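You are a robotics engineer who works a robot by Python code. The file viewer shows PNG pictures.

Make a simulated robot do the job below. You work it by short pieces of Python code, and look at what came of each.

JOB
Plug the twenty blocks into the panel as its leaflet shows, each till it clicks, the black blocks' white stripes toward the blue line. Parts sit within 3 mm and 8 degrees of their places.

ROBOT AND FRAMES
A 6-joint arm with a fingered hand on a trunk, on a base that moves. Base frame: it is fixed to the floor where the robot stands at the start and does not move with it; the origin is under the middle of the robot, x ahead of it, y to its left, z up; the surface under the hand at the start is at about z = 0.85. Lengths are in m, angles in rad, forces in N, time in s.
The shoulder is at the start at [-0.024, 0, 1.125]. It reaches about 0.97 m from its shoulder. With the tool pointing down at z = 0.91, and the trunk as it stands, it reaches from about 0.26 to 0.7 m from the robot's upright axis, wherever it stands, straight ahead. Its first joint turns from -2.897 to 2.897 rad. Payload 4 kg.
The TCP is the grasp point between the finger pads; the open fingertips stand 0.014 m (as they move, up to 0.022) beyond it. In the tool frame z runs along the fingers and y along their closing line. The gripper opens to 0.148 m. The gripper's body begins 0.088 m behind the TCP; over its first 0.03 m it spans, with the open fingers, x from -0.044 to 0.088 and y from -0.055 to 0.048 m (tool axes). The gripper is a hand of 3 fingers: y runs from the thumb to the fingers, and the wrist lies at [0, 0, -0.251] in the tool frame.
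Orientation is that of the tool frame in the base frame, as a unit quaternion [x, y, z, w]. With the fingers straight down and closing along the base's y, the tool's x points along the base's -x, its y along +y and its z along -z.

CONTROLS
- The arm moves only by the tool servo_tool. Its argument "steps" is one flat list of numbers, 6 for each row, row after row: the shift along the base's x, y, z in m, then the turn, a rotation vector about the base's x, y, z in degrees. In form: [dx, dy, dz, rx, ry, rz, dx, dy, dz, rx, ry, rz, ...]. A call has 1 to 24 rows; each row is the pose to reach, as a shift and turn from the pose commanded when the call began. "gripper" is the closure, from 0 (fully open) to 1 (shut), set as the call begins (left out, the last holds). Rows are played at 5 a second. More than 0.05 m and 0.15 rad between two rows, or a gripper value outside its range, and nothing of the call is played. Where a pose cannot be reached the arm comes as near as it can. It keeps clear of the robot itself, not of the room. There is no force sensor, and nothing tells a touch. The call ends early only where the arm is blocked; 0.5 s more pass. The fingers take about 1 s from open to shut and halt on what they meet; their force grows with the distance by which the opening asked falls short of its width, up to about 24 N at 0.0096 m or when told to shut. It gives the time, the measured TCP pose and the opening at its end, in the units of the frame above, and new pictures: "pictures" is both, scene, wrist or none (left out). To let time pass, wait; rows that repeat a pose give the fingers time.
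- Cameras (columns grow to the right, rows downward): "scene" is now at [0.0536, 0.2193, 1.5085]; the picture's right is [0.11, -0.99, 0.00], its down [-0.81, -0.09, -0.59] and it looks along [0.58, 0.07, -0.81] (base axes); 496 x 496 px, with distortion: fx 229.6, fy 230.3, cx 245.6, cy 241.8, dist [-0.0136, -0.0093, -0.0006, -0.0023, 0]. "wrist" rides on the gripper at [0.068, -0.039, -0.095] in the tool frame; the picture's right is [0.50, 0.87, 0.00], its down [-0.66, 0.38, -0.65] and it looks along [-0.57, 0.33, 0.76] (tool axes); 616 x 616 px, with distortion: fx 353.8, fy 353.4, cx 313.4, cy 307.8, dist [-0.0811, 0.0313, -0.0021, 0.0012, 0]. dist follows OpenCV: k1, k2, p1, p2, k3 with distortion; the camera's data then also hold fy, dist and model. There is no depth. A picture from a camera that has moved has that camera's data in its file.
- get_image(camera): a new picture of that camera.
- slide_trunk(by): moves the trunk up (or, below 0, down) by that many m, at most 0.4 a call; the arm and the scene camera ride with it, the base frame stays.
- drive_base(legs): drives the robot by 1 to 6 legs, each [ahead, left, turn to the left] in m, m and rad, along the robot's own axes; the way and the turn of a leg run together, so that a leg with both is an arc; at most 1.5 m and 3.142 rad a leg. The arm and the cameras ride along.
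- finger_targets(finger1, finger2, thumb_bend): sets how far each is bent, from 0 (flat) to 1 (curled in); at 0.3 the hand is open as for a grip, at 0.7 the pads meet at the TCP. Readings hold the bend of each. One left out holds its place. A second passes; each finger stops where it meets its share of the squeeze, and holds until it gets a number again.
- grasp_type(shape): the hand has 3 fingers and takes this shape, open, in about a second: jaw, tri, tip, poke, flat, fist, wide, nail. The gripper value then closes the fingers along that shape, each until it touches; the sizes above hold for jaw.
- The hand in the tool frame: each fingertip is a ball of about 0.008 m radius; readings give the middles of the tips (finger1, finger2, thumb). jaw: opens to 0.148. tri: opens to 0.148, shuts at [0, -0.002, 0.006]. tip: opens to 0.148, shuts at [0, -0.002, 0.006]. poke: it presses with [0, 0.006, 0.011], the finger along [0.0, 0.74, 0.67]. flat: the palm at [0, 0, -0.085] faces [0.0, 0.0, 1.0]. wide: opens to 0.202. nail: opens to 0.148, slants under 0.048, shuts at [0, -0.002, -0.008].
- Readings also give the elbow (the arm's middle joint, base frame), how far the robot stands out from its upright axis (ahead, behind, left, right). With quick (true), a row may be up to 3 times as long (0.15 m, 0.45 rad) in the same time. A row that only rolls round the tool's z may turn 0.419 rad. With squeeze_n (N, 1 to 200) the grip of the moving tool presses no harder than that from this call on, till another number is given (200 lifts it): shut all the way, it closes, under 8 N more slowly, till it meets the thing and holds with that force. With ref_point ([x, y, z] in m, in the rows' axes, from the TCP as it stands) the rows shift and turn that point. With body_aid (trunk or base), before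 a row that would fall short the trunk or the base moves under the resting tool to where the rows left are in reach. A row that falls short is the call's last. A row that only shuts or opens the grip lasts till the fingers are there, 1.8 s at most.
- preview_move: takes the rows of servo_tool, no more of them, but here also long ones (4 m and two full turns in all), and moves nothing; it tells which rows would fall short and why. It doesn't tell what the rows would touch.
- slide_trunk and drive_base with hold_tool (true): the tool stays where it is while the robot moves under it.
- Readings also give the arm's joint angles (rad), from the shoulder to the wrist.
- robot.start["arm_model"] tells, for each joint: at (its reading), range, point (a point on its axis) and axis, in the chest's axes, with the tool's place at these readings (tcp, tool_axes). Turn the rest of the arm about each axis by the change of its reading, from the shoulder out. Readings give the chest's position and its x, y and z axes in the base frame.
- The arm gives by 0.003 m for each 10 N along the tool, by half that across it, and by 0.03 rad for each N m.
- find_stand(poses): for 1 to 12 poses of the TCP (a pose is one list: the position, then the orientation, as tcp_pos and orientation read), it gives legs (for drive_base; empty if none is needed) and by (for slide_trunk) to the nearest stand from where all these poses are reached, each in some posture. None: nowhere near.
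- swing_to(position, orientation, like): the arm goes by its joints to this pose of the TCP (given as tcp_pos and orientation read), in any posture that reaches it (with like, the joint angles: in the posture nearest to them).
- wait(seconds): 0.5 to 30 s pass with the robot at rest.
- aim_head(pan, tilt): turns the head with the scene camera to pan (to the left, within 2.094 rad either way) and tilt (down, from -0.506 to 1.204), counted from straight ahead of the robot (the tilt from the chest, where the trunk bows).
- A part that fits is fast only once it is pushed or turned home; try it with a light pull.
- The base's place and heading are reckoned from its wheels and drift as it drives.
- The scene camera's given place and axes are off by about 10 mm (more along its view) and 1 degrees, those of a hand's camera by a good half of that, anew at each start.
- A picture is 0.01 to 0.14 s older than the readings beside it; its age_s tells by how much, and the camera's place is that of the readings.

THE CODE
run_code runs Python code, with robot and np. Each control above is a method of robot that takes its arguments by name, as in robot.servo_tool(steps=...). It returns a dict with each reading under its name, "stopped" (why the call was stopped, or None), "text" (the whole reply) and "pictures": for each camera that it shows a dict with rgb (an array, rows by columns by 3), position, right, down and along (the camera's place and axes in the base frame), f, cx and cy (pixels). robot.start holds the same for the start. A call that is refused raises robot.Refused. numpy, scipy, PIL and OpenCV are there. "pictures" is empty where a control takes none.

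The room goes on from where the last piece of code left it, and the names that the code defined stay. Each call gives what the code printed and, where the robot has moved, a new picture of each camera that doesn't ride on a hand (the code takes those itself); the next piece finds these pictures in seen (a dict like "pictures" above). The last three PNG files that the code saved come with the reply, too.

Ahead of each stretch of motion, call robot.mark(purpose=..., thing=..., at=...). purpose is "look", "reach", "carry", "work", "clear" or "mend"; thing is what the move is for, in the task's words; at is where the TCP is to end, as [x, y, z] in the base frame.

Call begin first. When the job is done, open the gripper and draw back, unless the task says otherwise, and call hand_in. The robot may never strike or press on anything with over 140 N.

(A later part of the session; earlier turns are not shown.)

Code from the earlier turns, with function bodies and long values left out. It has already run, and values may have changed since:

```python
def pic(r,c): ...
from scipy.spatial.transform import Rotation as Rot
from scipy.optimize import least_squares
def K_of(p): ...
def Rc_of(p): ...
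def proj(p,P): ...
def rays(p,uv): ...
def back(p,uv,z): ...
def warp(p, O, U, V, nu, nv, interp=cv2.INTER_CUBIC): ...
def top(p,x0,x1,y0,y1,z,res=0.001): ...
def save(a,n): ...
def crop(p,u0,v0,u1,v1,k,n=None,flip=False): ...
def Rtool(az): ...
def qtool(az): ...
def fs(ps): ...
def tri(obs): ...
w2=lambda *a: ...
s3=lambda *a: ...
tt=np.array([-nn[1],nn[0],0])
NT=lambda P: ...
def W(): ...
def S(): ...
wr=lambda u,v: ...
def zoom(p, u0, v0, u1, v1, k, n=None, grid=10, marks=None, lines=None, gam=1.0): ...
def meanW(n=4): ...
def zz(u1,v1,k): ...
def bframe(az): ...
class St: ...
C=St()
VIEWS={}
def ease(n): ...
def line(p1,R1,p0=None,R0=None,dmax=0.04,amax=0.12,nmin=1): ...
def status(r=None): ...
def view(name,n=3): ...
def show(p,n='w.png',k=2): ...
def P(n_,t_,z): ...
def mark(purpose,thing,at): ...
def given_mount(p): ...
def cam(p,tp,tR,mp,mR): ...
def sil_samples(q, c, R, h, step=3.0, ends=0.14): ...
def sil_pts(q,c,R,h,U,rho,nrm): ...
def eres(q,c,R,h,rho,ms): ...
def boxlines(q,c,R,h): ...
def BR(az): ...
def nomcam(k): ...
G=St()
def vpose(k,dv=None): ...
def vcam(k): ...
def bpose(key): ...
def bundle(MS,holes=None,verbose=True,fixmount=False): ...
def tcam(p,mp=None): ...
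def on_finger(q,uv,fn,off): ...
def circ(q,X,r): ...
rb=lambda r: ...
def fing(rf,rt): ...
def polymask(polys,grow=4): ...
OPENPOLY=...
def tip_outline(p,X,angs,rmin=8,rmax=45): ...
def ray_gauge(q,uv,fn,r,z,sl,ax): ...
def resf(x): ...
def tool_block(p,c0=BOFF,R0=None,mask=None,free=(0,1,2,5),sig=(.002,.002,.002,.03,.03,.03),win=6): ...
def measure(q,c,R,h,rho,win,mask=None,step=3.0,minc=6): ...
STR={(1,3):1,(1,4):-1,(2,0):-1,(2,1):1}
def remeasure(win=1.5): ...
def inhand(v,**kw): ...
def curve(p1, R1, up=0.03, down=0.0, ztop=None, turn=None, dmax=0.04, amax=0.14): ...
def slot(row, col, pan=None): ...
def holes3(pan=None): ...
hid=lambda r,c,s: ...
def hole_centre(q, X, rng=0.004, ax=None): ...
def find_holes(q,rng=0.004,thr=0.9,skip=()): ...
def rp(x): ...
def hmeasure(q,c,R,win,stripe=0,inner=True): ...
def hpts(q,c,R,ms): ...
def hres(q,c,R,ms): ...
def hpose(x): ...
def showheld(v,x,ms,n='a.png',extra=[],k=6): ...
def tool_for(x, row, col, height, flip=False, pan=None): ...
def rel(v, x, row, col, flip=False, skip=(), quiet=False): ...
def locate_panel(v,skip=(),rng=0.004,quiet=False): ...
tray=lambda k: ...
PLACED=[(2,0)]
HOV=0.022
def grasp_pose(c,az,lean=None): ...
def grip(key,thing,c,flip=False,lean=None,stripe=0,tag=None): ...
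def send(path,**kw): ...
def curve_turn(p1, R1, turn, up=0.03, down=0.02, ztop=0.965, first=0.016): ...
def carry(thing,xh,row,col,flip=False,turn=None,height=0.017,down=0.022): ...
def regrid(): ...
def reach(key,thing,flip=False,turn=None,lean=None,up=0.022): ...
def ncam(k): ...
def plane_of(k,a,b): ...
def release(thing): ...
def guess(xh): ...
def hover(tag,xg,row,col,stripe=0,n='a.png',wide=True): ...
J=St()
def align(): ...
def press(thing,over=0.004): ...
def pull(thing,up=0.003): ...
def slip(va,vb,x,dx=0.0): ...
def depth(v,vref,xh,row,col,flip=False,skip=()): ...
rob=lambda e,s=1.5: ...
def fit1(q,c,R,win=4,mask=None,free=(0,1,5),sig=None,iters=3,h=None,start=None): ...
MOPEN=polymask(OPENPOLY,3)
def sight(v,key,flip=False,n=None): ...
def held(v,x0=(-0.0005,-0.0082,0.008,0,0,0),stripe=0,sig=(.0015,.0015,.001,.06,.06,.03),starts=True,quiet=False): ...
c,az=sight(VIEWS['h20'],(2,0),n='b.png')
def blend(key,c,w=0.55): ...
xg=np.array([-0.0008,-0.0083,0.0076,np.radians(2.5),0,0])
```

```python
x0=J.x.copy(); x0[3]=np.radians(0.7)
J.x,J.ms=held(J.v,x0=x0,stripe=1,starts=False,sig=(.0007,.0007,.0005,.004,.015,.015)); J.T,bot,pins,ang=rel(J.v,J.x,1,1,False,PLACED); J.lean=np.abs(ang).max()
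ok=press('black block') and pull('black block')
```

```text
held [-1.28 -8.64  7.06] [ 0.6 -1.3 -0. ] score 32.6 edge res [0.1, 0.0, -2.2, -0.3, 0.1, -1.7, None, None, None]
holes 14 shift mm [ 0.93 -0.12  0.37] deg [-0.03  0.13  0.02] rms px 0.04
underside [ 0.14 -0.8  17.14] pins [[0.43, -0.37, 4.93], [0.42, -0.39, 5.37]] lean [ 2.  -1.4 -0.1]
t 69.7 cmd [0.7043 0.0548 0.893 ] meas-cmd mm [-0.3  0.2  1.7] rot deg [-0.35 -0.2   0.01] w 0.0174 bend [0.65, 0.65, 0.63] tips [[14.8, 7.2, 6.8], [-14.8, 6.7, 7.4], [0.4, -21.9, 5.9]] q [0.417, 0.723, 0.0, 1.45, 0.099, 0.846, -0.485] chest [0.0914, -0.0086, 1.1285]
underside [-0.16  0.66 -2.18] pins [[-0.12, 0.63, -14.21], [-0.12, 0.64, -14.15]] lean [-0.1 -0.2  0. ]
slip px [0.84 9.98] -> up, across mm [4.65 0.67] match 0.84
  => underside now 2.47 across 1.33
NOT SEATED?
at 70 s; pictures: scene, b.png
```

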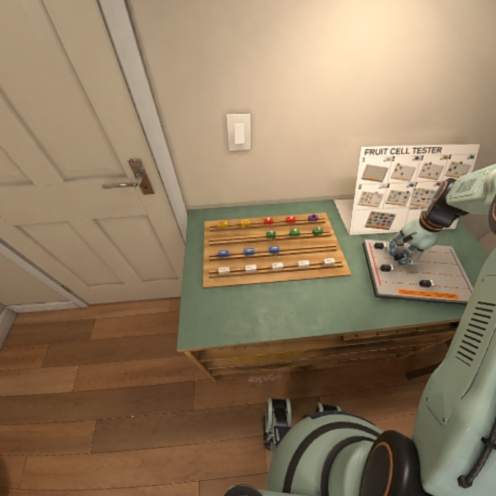

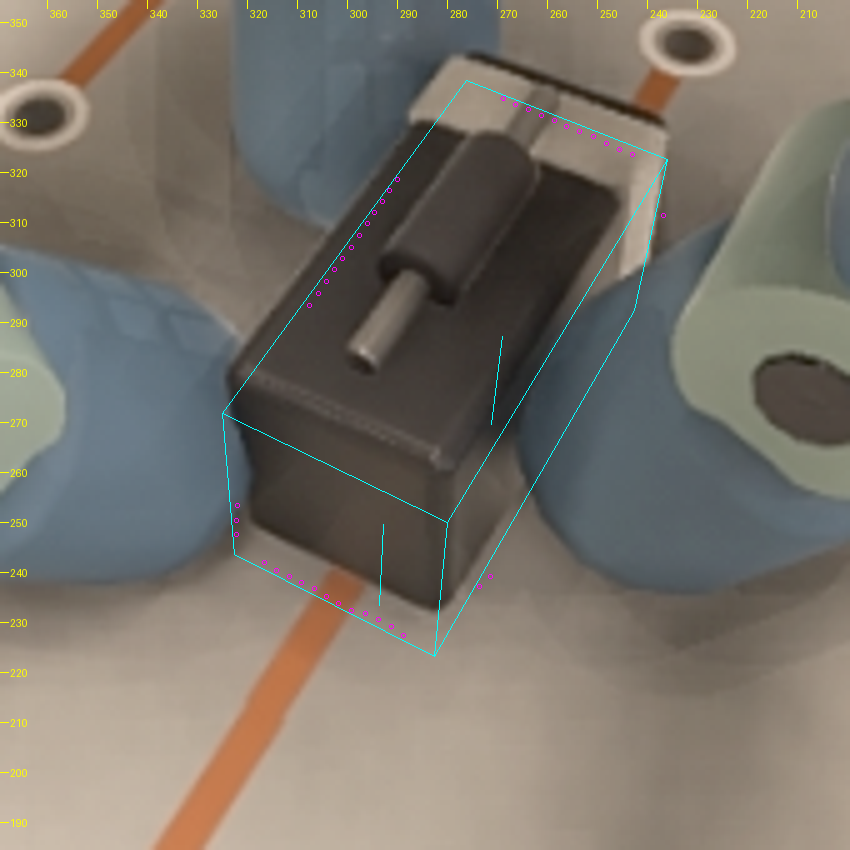

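```python
xn=np.array([0,-0.0083,0.0088,0,0,0]); Tn,_,_,_=rel(J.v,xn,1,1,False,PLACED)
mark('mend','black block',Tn(0.0025)[0]); fing(21,26.5); status()
send(line(*Tn(0.0025),nmin=2)); status()
v=view('r11'); f,dR=locate_panel(v,PLACED+[(1,1)])
q=cam(v,*v['cmd'],G.mp,G.mR); G.stripe=1; B=dR@BR(G.pan[3]); s0=f(slot(1,1))
c,R,ms,e=fit1(q,s0+[0,0,G.h[2]+0.002],B,win=4,mask=MOPEN,free=(0,1,2,3,4,5),sig=[.0004,.0004,.002,.03,.03,.01]); G.stripe=0
print('free block: underside',(B.T@(c-R[:,2]*G.h[2]-s0)*1e3).round(2),'lean',np.degrees(Rot.from_matrix(B.T@R).as_rotvec()).round(1),'in tool',(C.R.T@(c-C.p)*1e3).round(1))
zoom(v,200,185,370,355,5,'b.png',lines=boxlines(q,s0+[0,0,G.h[2]],B,G.h),gam=0.7)
fing(10.5,15.5); status()
v=view('s11'); x,ms=held(v,x0=xn,stripe=1,sig=(.001,.001,.001,.03,.02,.02)); T,bot,pins,ang=rel(v,x,1,1,False,PLACED); showheld(v,x,ms,k=5);
```

```text
holes 14 shift mm [ 0.93 -0.12  0.37] deg [-0.03  0.13  0.02] rms px 0.04
underside [-1.34 -0.29 15.42] pins [[-1.33, 0.26, 3.42], [-1.33, 0.26, 3.44]] lean [ 2.6 -0.  -0. ]
t 71.0 cmd [0.7043 0.0548 0.893 ] meas-cmd mm [-0.2  2.4  1.3] rot deg [-0.25 -0.26  0.01] w 0.0249 bend [0.64, 0.63, 0.6] tips [[16.8, 8.8, 7.6], [-19.3, 8.6, 6.7], [-0.5, -27.3, 6.0]] q [0.415, 0.723, 0.0, 1.452, 0.099, 0.845, -0.485] chest [0.0913, -0.0083, 1.1285]
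t 71.9 cmd [0.7046 0.0537 0.9011] meas-cmd mm [-0.   1.2 -0.5] rot deg [-0.13 -0.17 -0.09] w 0.0253 bend [0.63, 0.63, 0.6] tips [[17.2, 10.0, 6.7], [-18.1, 10.9, 6.8], [-0.5, -27.3, 6.0]] q [0.408, 0.714, 0.0, 1.447, 0.065, 0.86, -0.456] chest [0.0918, -0.0084, 1.1285]
holes 18 shift mm [ 0.19 -0.83  0.65] deg [ 0.11  0.02 -0.  ] rms px 0.06
free block: underside [ 0.15 -0.07  1.69] lean [-0.1  0.1  0.5] in tool [-0.4 -9.3  9.4]
t 73.1 cmd [0.7046 0.0537 0.9011] meas-cmd mm [-0.3  1.1 -1. ] rot deg [-0.27  0.04 -0.09] w 0.0132 bend [0.68, 0.68, 0.64] tips [[8.9, 8.1, 6.4], [-9.5, 7.1, 5.9], [-0.4, -18.9, 5.5]] q [0.408, 0.714, 0.0, 1.447, 0.065, 0.862, -0.454] chest [0.0916, -0.0085, 1.1285]
held [-0.43 -7.25  8.49] [ 2.5 -0.2 -0.7] score 40.5 edge res [-0.1, -0.0, 1.4, 0.7, -0.1, 0.1, None, None, None]
holes 15 shift mm [ 1.08 -0.45  0.89] deg [ 0.11 -0.14  0.01] rms px 0.05
underside [0.1  0.57 2.33] pins [[0.15, -0.14, -9.68], [0.15, 0.1, -9.62]] lean [-2.8 -0.2  0.7]
at 73 s; pictures: scene, b.png, a.png
```

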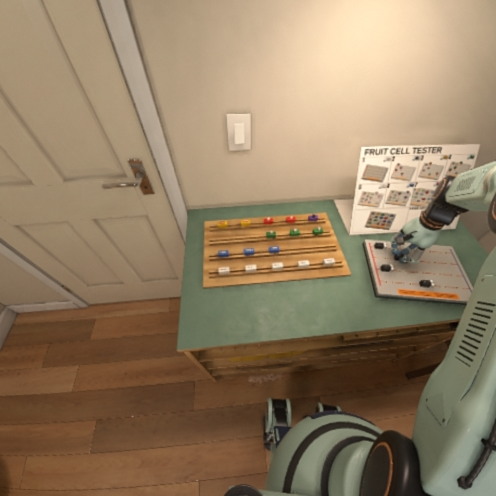

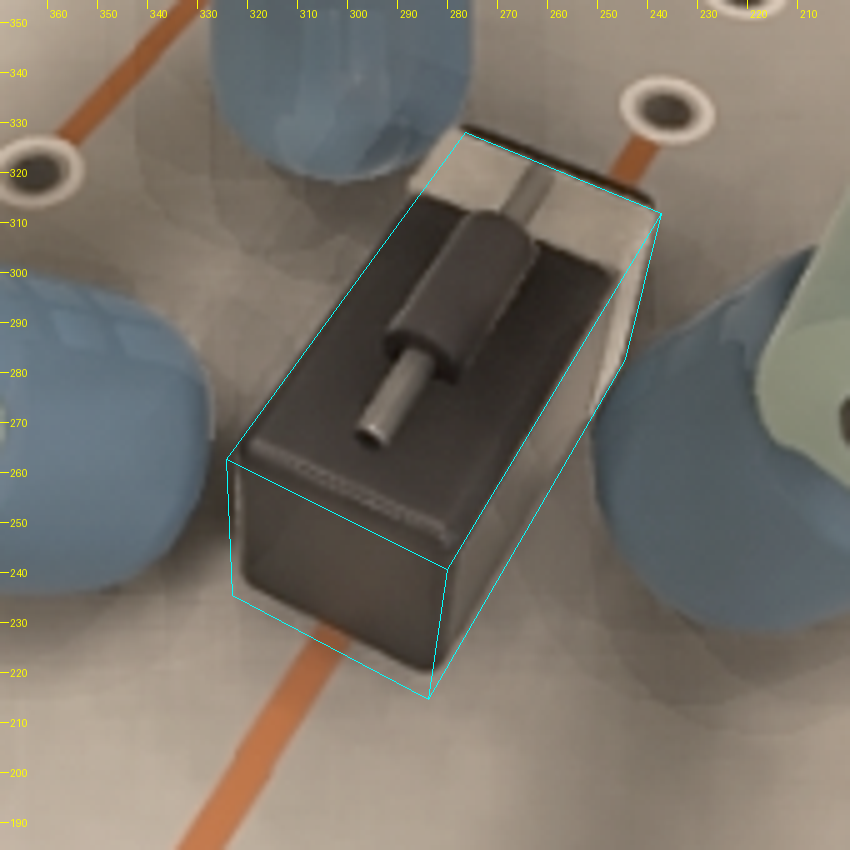

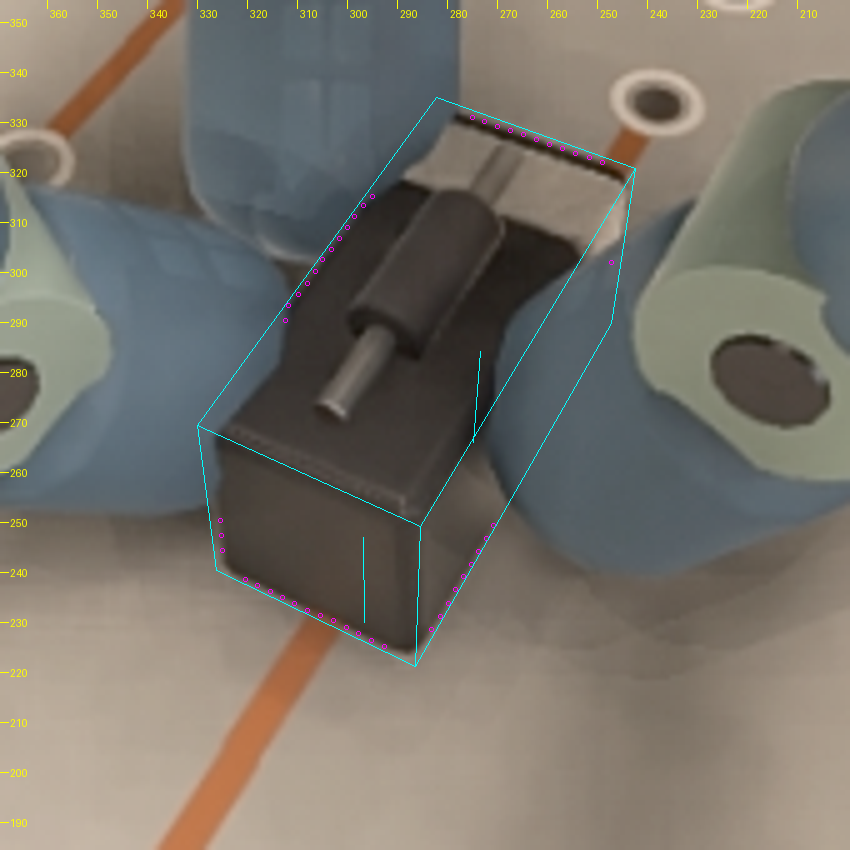

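```python
J.v,J.x,J.T,J.ms=v,x,T,ms; mark('mend','black block',T(0)[0])
send([T(0.0018),T(-0.001),T(-0.0035),T(-0.0055)]); status()
v=view('d11b'); J.hd=depth(v,J.v,J.x,1,1,False,PLACED); showheld(v,J.x,J.ms,'a.png',k=5)
if abs(J.hd)<0.0011: ok=pull('black block')
```

```text
t 74.3 cmd [0.7034 0.053  0.8936] meas-cmd mm [0.6 1.4 3.7] rot deg [-0.1  -0.07 -0.02] w 0.0138 bend [0.68, 0.67, 0.66] tips [[11.5, 6.8, 5.3], [-9.8, 7.0, 7.5], [-0.1, -19.5, 7.5]] q [0.421, 0.695, 0.0, 1.503, 0.106, 0.784, -0.487] chest [0.0908, -0.0082, 1.1295]
underside [ 0.41  0.92 -1.09] pins [[0.41, 0.93, -13.09], [0.41, 0.98, -13.09]] lean [0.2 0.  0.2]
slip px [-2.77  0.94] -> up, across mm [ 1.56 -1.2 ] match 0.92
  => underside now 0.48 across -0.29
t 75.1 cmd [0.7034 0.053  0.9021] meas-cmd mm [-2.  -0.3 -2.4] rot deg [ 0.06 -0.03  0.09] w 0.0137 bend [0.67, 0.67, 0.64] tips [[9.7, 6.6, 7.1], [-11.5, 7.9, 6.0], [-0.5, -20.1, 5.8]] q [0.422, 0.688, 0.0, 1.506, 0.11, 0.789, -0.49] chest [0.0921, -0.0076, 1.1306]
underside [0.06 0.43 1.13] pins [[0.02, 0.42, -10.84], [0.02, 0.47, -10.9]] lean [0.1 0.2 0.2]
slip px [-1.52 -2.39] -> up, across mm [-0.83 -0.61] match 0.92
  => underside now 0.3 across -0.19
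FAST
at 75 s; pictures: scene, a.png, b.png
```

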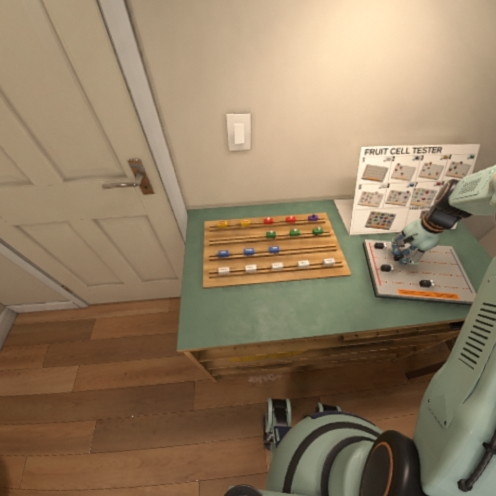

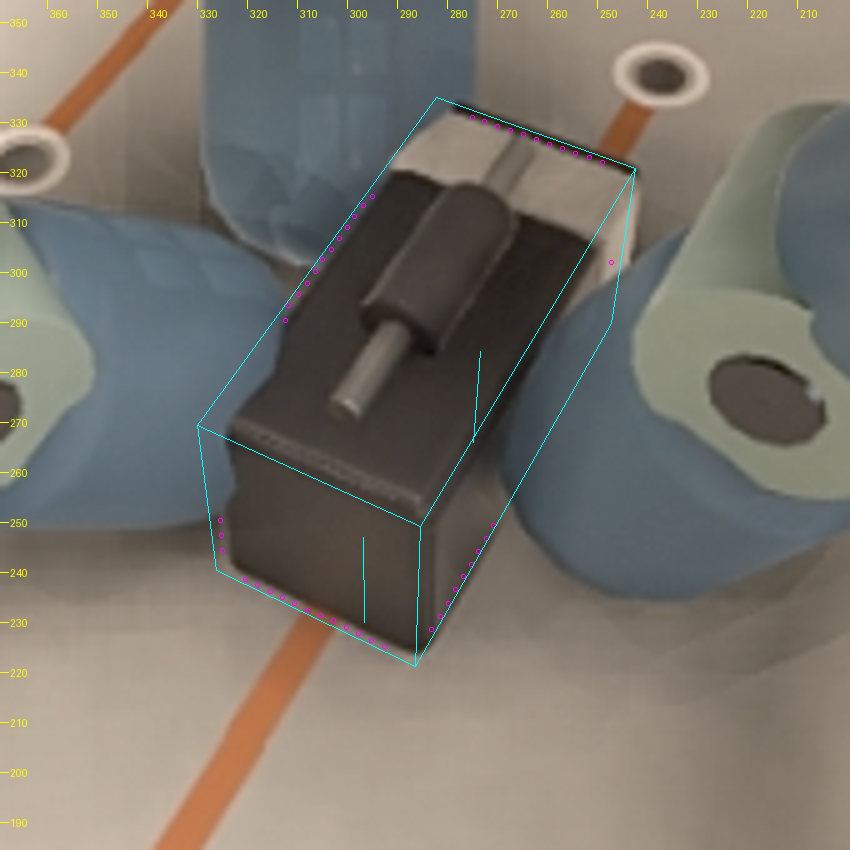

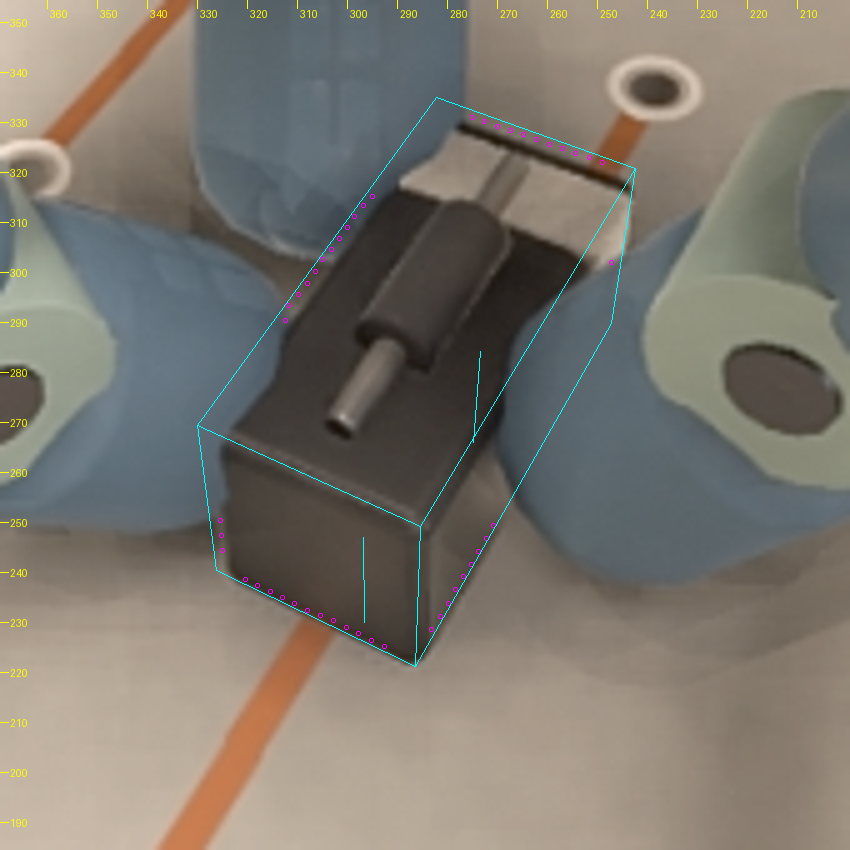

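```python
BOFF=np.array([0,-0.0075,0.0085])
def free_height(v,rc,stripe=0):
    f,dR=locate_panel(v,PLACED,quiet=True); q=cam(v,*v['cmd'],G.mp,G.mR); G.stripe=stripe; B=dR@BR(G.pan[3]); s0=f(slot(*rc))
    c,R,ms,e=fit1(q,s0+[0,0,G.h[2]+0.0008],B,win=3,mask=MOPEN,free=(0,1,2,3,4,5),sig=[.0002,.0002,.002,.015,.015,.01]); G.stripe=0
    print('let go',rc,'underside',(B.T@(c-R[:,2]*G.h[2]-s0)*1e3).round(2),'lean',np.degrees(Rot.from_matrix(B.T@R).as_rotvec()).round(1),len(e),'holes',len(v['holes'][0]))
def release(thing,stripe=0):
    mark('clear',thing,C.p); fing(21.5,26.5); free_height(view('f%d%d'%J.rc),J.rc,stripe)
def grip(key,thing,c,flip=False,lean=None,stripe=0):
    tp,tR=grasp_pose(c,G.taz+(180 if flip else 0),lean); mark('reach',thing,tp)
    d=tp-C.p; send([(C.p+d*np.array([a,a,b]),tR) for a,b in((0.7,0.4),(1,0.8),(1,1))])
    v=view(f'g{key}'); c2,az=sight(v,key,flip); off=v['cmd'][1].T@(c2-v['cmd'][0])-BOFF
    if np.abs(off[:2]).max()>0.0022: print('OFF',off); sight(v,key,flip,n='a.png'); return None
    fing(10.5,15.5); status()
    v=view(f'c{key}'); r0=Rot.from_matrix(tR.T@Rtool(G.taz+(180 if flip else 0))).as_rotvec()
    x,ms=held(v,x0=np.r_[BOFF+off*[1,0,1],r0],stripe=stripe,sig=(.001,.001,.0006,.04,.02,.02)); showheld(v,x,ms,'c.png',k=4); return x
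for k,rc in(('p9',(2,0)),('f00',(0,0)),('r11',(1,1))): free_height(VIEWS[k],rc,1)
release('black block',1)
reach((3,1),'yellow block')
v=view('h31'); c,az=sight(v,(3,1),n='b.png')
assert np.linalg.norm(c-tray((3,1)))<0.003
xh=grip((3,1),'yellow block',blend((3,1),c))
```

```text
let go (2, 0) underside [ 0.12 -0.05  0.28] lean [ 0.4 -0.2  0.4] 47 holes 22
let go (0, 0) underside [ 0.   -0.06  0.29] lean [0.1 0.1 0. ] 46 holes 12
let go (1, 1) underside [ 0.1  -0.07  1.76] lean [0.  0.1 0.5] 46 holes 18
let go (1, 1) underside [ 0.   -0.05  0.33] lean [0.1 0.1 0.1] 49 holes 17
rows 18
t 80.1 cmd [0.5482 0.5633 0.9146] meas-cmd mm [-0.1  2.6 -0. ] rot deg [-0.1   0.05  0.05] w 0.0282 bend [0.62, 0.62, 0.6] tips [[19.6, 10.5, 7.4], [-19.8, 12.2, 6.3], [-0.6, -27.9, 5.8]] q [-0.433, 1.096, 0.0, 0.621, -0.059, 1.309, 0.241] chest [0.0919, -0.0075, 1.1307]
sight (3, 1) off (right, away, up) mm [-0.17 -0.77 -0.07] az 39.7 score 48.0 52 in tool [ 0.2 -8.3 30.6]
sight (3, 1) off (right, away, up) mm [-0.66 -0.17  0.79] az 39.6 score 41.9 60 in tool [ 0.6 -7.2  7.7]
t 82.4 cmd [0.5478 0.5631 0.8926] meas-cmd mm [0.9 0.9 0.6] rot deg [0.   0.   0.05] w 0.0127 bend [0.67, 0.67, 0.64] tips [[9.6, 8.3, 6.8], [-10.2, 9.4, 6.7], [-0.4, -17.5, 6.3]] q [-0.429, 1.112, 0.0, 0.654, -0.059, 1.258, 0.241] chest [0.0918, -0.0076, 1.1307]
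held [ 0.99 -5.65  7.24] [ 3.5  0.3 -0.9] score 44.4 edge res [-0.2, -0.1, 0.1, 0.2, -0.1, -0.0, 0.3, 0.2, 1.1]
at 82 s; pictures: scene, b.png, c.png
```

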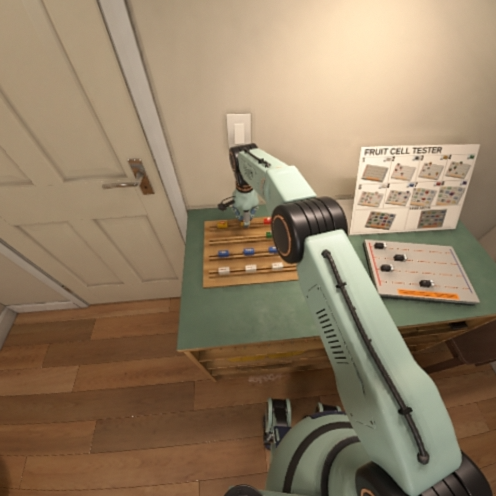

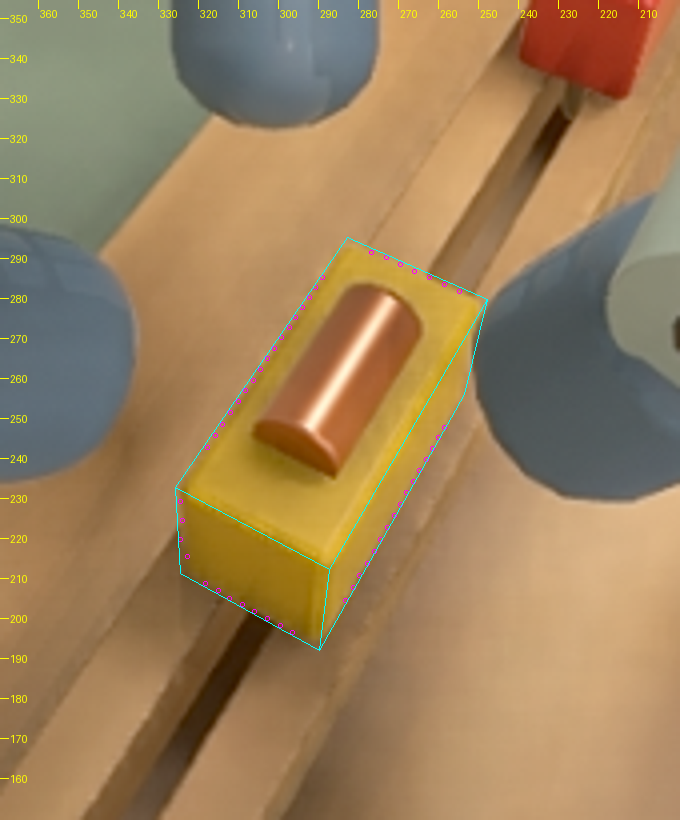

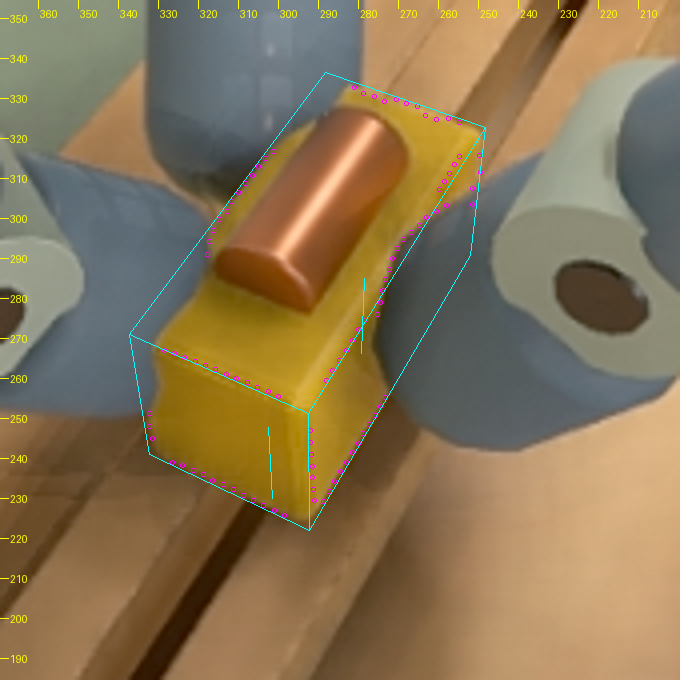

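```python
HE=[((-0.22,1,1),(0.3,1,1),0),((1,-0.8,1),(1,0.6,1),0),((1,-1,0.8),(1,-1,0.25),0),((-1,1,-0.85),(-1,1,-0.4),0),
    ((-1,-0.8,-1),(-1,0.8,-1),0),((-0.9,-1,-1),(-0.2,-1,-1),0),
    ((-1,-0.75,1),(-1,0.7,1),1),((-0.88,-1,1),(-0.45,-1,1),1),((-1,-1,0.75),(-1,-1,-0.8),1)]
xg=xh+[0,-0.0003,-0.0003,0,0,0]
carry('yellow block',xg,3,4); hover('a34',xg,3,4); show(J.v); print(J.err,J.lean)
```

```text
rows 23
t 87.3 cmd [ 0.7017 -0.1322  0.9137] meas-cmd mm [-0.6  0.3 -2.9] rot deg [-0.09  0.17 -0.01] w 0.0126 bend [0.67, 0.66, 0.64] tips [[10.0, 8.7, 7.3], [-10.2, 9.4, 6.7], [0.1, -17.2, 5.1]] q [0.745, 0.716, 0.0, 1.454, 0.168, 0.834, -0.843] chest [0.0919, -0.0075, 1.1307]
held [ 1.06 -5.17  6.83] [ 6.5 -0.3 -0.7] score 47.8 edge res [-0.2, 0.1, -0.1, 0.2, -0.0, 0.0, -0.0, -0.6, 0.5]
holes 9 shift mm [0.52 0.37 1.42] deg [ 0.09 -0.21 -0.12] rms px 0.02
underside [ 0.11 -0.38 15.77] pins [[0.23, -1.04, 3.7], [0.23, -1.07, 3.89]] lean [-3.2 -0.6 -0.1]
0.0010952252490689604 3.2272511291330686
at 87 s; pictures: scene, a.png, w.png
```

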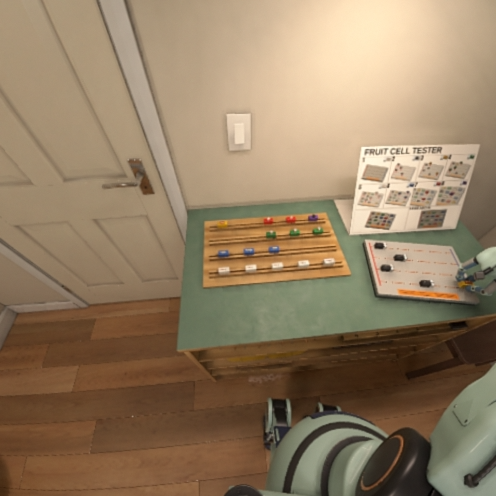

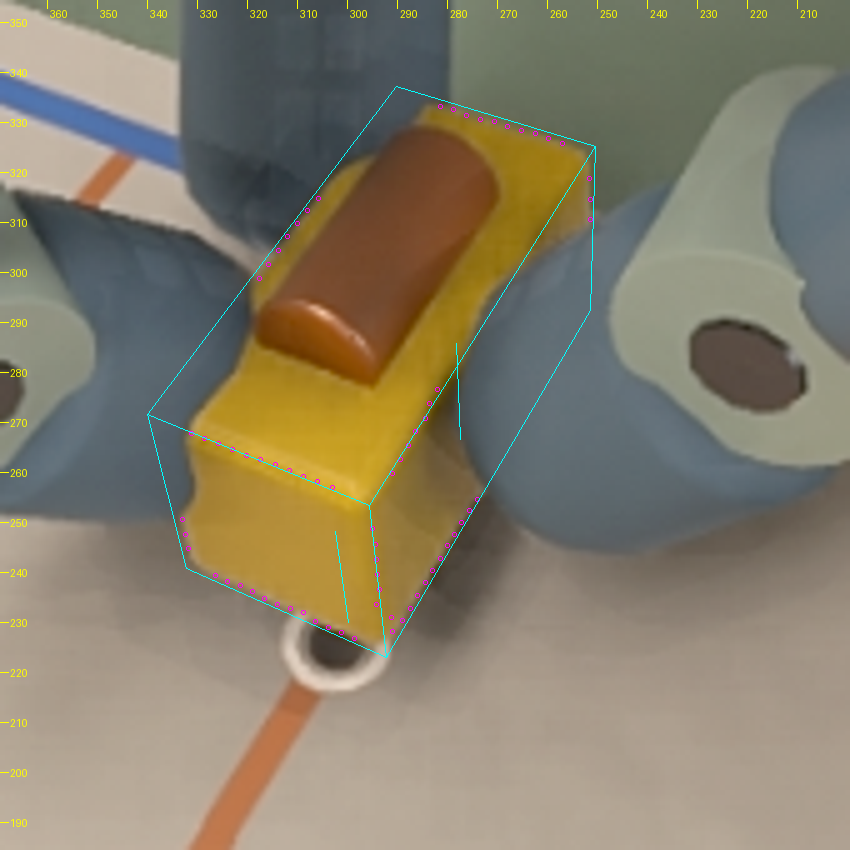

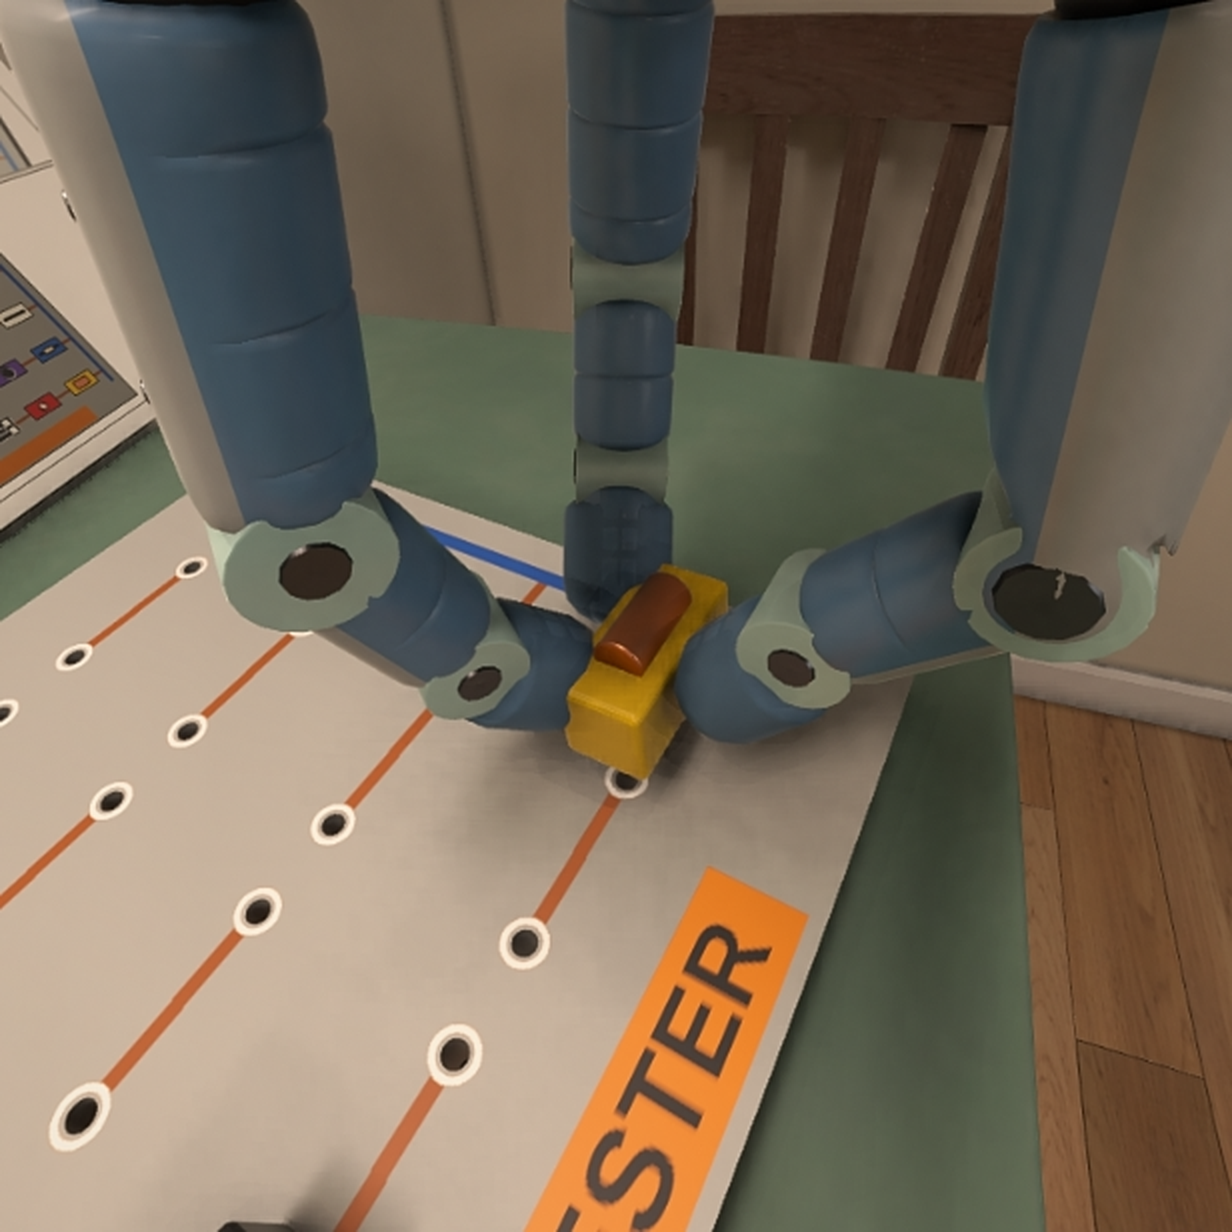

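```python
def press(thing,over=0.0055):
    T=J.T; mark('work',thing,T(0)[0]); h0=max(0.014,min(J.h-0.001,0.016))
    hs=([h0] if J.err>0.0007 or J.lean>1 else [])+[0.0125,0.009,0.0045,0.0005,-over*0.55,-over]
    send([T(h) for h in hs]); status()
    v=view('d%d%d'%J.rc); h=depth(v,J.v,J.x,*J.rc,False,PLACED); J.hd=h
    if abs(h)>0.0011: showheld(v,J.x,J.ms,'b.png',k=5); print('NOT SEATED?'); return False
    return True
def pull(thing,up=0.003):
    T=J.T; send([T(0.0),T(up)])
    v=view('e%d%d'%J.rc); h=depth(v,J.v,J.x,*J.rc,False,PLACED); showheld(v,J.x,J.ms,'b.png',k=4)
    ok=h-J.hd<0.0007; print('FAST' if ok else 'CAME ALONG?')
    if ok: PLACED.append(J.rc)
    return ok
ok=press('yellow block') and pull('yellow block')
```

```text
t 89.2 cmd [ 0.7013 -0.1324  0.8927] meas-cmd mm [1.4 0.  4.4] rot deg [-0.14 -0.19 -0.06] w 0.0135 bend [0.67, 0.67, 0.65] tips [[10.0, 6.4, 7.3], [-9.5, 7.2, 6.6], [-0.2, -20.0, 6.1]] q [0.761, 0.724, 0.0, 1.497, 0.255, 0.754, -0.929] chest [0.0916, -0.0071, 1.1308]
underside [-0.43  2.1   0.21] pins [[-0.42, 2.16, -11.8], [-0.42, 2.13, -11.78]] lean [ 0.2 -0.1 -0.1]
slip px [-7.34 -0.24] -> up, across mm [ 0.62 -2.56] match 0.87
  => underside now 0.83 across -0.46
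underside [-0.72  1.68  2.07] pins [[-0.74, 1.71, -9.92], [-0.74, 1.69, -9.95]] lean [ 0.1  0.1 -0.1]
slip px [-6.8 -3.2] -> up, across mm [-1.32 -2.08] match 0.9
  => underside now 0.75 across -0.39
FAST
at 90 s; pictures: scene, b.png
```

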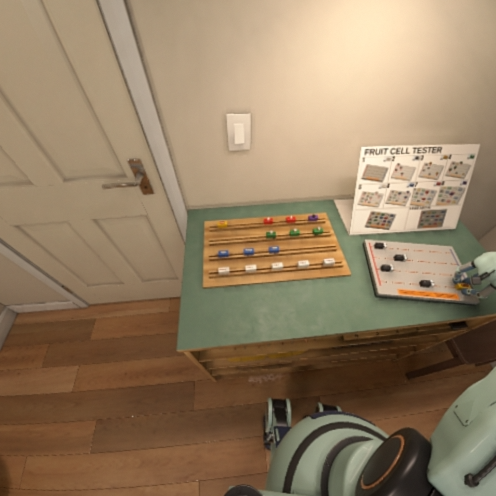

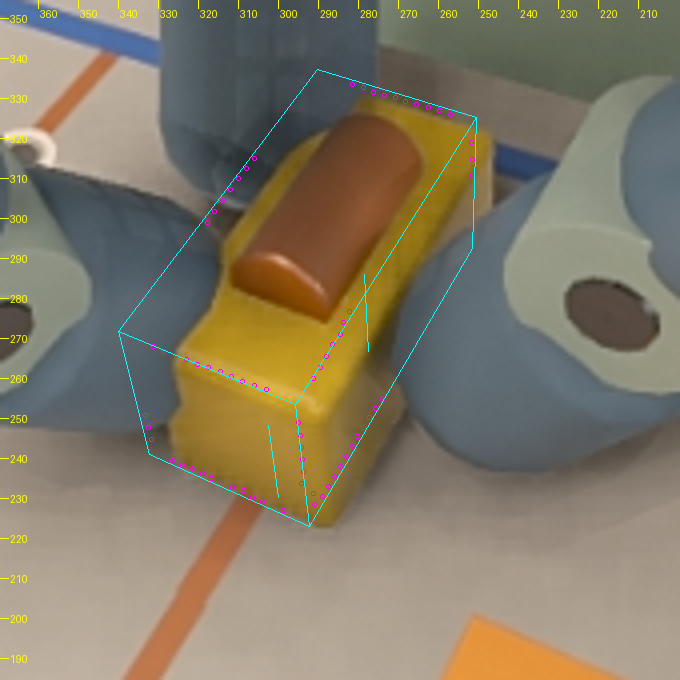

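```python
def free_height(v,rc,stripe=0):
    f,dR=locate_panel(v,PLACED,quiet=True); q=cam(v,*v['cmd'],G.mp,G.mR); G.stripe=stripe; B=dR@BR(G.pan[3]); s0=f(slot(*rc))
    c,R,ms,e=fit1(q,s0+[0,0,G.h[2]+0.0008],B,win=3,mask=MOPEN,free=(0,1,2,3,4,5),sig=[.0002,.0002,.002,.015,.015,.01]); G.stripe=0
    u=B.T@(c-R[:,2]*G.h[2]-s0)
    print('let go',rc,'underside',(u*1e3).round(2),'lean',np.degrees(Rot.from_matrix(B.T@R).as_rotvec()).round(1),len(e),'holes',len(v['holes'][0]))
    J.fimg=(v,boxlines(q,s0+[0,0,G.h[2]+0.0003],B,G.h),ms['m']); return u[2]
def release(thing,stripe=0):
    mark('clear',thing,C.p); fing(21.5,26.5); h=free_height(view('f%d%d'%J.rc),J.rc,stripe)
    if h>0.0009:
        zoom(J.fimg[0],200,185,370,355,5,'a.png',lines=J.fimg[1],marks=J.fimg[2],gam=0.7); raise RuntimeError('stands high')
release('yellow block')
BOFF=np.array([0,-0.0072,0.0095])
lean=Rot.from_rotvec(-tt*np.radians(3.5)).as_matrix()
for a in(2,2.5,3,3.5):
    ln=Rot.from_rotvec(-tt*np.radians(a)).as_matrix(); tp,tR=grasp_pose(tray((3,0)),G.taz,ln); wrist=tp-tR[:,2]*0.251
    print(a,np.linalg.norm(wrist-np.array([0.118,0.0056,1.126])).round(4),np.linalg.norm(wrist+[0,0,0.06]-np.array([0.118,0.0056,1.126])).round(4),send(curve(tp+[0,0,HOV],tR,up=0.022,down=0.006,ztop=0.955),preview=True)[:150])
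```

```text
let go (3, 4) underside [-0.1  -0.15  0.61] lean [-0.5 -0.  -0.2] 61 holes 9
2 0.719 0.723 every row is in reach
fingertips at the last pose, as now bent (base frame): [[0.491, 0.653, 0.91], [0.516, 0.623, 0.91], [0.473, 0.612, 0.909]]
2.5 0.7168 0.7209 every row is in reach
fingertips at the last pose, as now bent (base frame): [[0.491, 0.653, 0.91], [0.516, 0.623, 0.91], [0.473, 0.612, 0.909]]
3 0.7147 0.7188 every row is in reach
fingertips at the last pose, as now bent (base frame): [[0.491, 0.653, 0.911], [0.515, 0.623, 0.91], [0.473, 0.612, 0.908]]
3.5 0.7125 0.7166 every row is in reach
fingertips at the last pose, as now bent (base frame): [[0.491, 0.653, 0.911], [0.515, 0.623, 0.911], [0.473, 0.612, 0.908]]
at 91 s; pictures: scene
```

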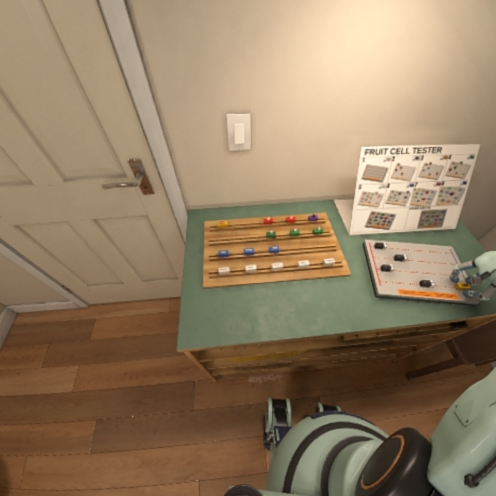

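```python
lean=Rot.from_rotvec(-tt*np.radians(2.5)).as_matrix()
reach((3,0),'yellow block',lean=lean)
v=view('h30'); c,az=sight(v,(3,0),n='b.png')
assert np.linalg.norm(c-tray((3,0)))<0.003
xh=grip((3,0),'yellow block',blend((3,0),c),lean=lean)
```

```text
rows 24
t 96.0 cmd [0.4936 0.628  0.9159] meas-cmd mm [ 0.8  1.6 -1.6] rot deg [-0.08  0.31 -0.2 ] w 0.0285 bend [0.62, 0.62, 0.6] tips [[20.3, 11.1, 6.3], [-19.5, 12.9, 6.3], [-0.3, -26.2, 6.2]] q [-0.552, 1.201, 0.0, 0.421, -0.082, 1.37, 0.36] chest [0.0918, -0.0075, 1.1307]
sight (3, 0) off (right, away, up) mm [ 0.13 -0.14  0.45] az 39.8 score 45.8 52 in tool [-0.1 -8.3 31. ]
sight (3, 0) off (right, away, up) mm [-1.26 -0.39  0.12] az 39.7 score 49.2 63 in tool [ 1.3 -7.5  9.4]
t 98.2 cmd [0.4936 0.6279 0.8939] meas-cmd mm [-0.4  1.4 -0.8] rot deg [-0.03  0.16 -0.05] w 0.0118 bend [0.69, 0.68, 0.65] tips [[7.7, 7.7, 6.1], [-8.7, 7.6, 6.1], [0.4, -19.5, 6.3]] q [-0.548, 1.211, 0.0, 0.459, -0.082, 1.319, 0.36] chest [0.0919, -0.0075, 1.1307]
held [ 1.37 -7.24  8.93] [ 0.5  0.2 -0.5] score 40.9 edge res [0.0, -0.2, 0.5, -0.1, -0.0, -0.0, 0.2, -1.2, -0.0]
at 98 s; pictures: scene, b.png, c.png
```

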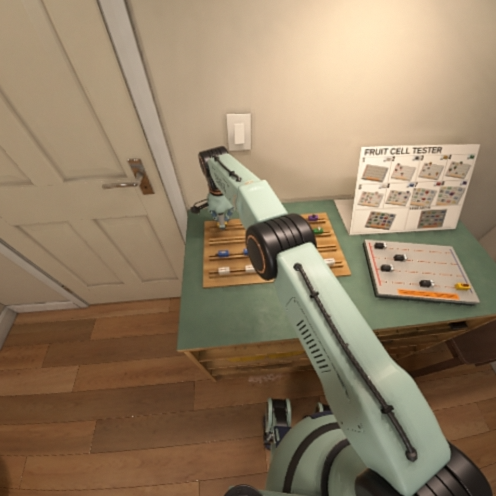

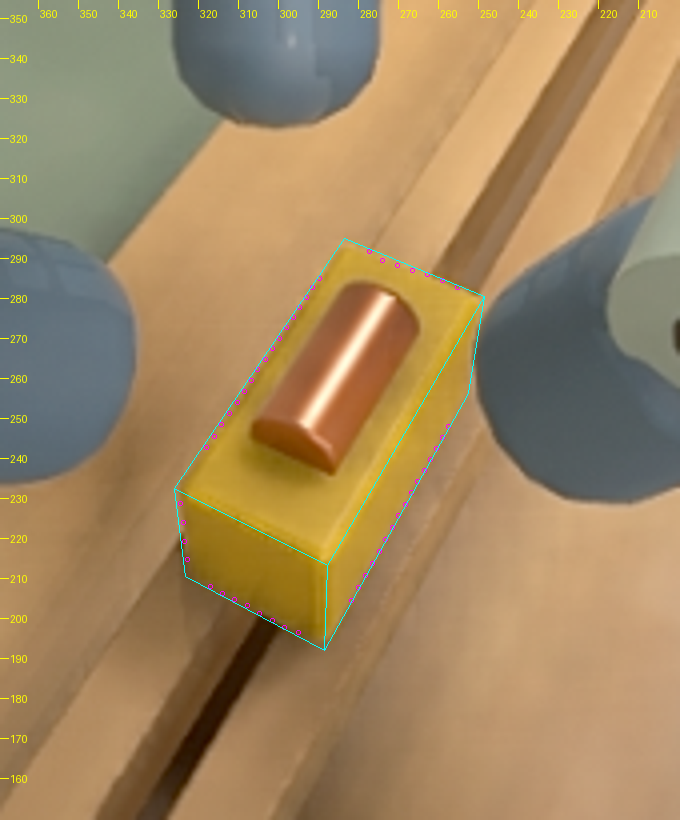

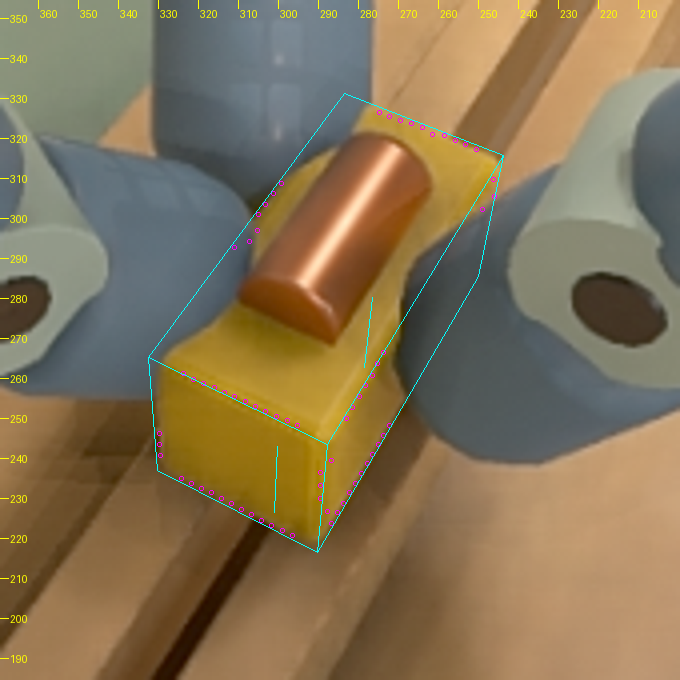

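```python
def guess(xh): return xh+np.array([0,0,-0.0004,np.radians(1.5),0,0])
xg=guess(xh); carry('yellow block',xg,0,1,down=0.025); hover('a01',xg,0,1); show(J.v); print(J.err,J.lean)
```

```text
rows 20
t 102.6 cmd [0.7417 0.0729 0.9152] meas-cmd mm [1.8 1.1 1.6] rot deg [0.1  0.03 0.25] w 0.012 bend [0.69, 0.69, 0.64] tips [[7.7, 7.7, 6.1], [-7.3, 6.7, 5.7], [0.4, -19.5, 6.3]] q [0.393, 0.766, 0.0, 1.286, 0.079, 0.935, -0.438] chest [0.0919, -0.0076, 1.1307]
held [ 1.48 -7.09  8.44] [-0.7 -0.2 -0.5] score 44.3 edge res [-0.0, 0.0, -0.0, -0.2, -0.0, -0.0, -0.1, -0.5, -1.7]
holes 10 shift mm [-0.36  0.05 -1.01] deg [-0.21 -0.2  -0.38] rms px 0.03
underside [ 0.14  0.84 18.12] pins [[0.18, 1.34, 6.1], [0.18, 1.47, 6.17]] lean [ 2.7 -0.2  0.4]
0.0014842140564168252 2.712583314000544
at 103 s; pictures: scene, a.png, w.png
```

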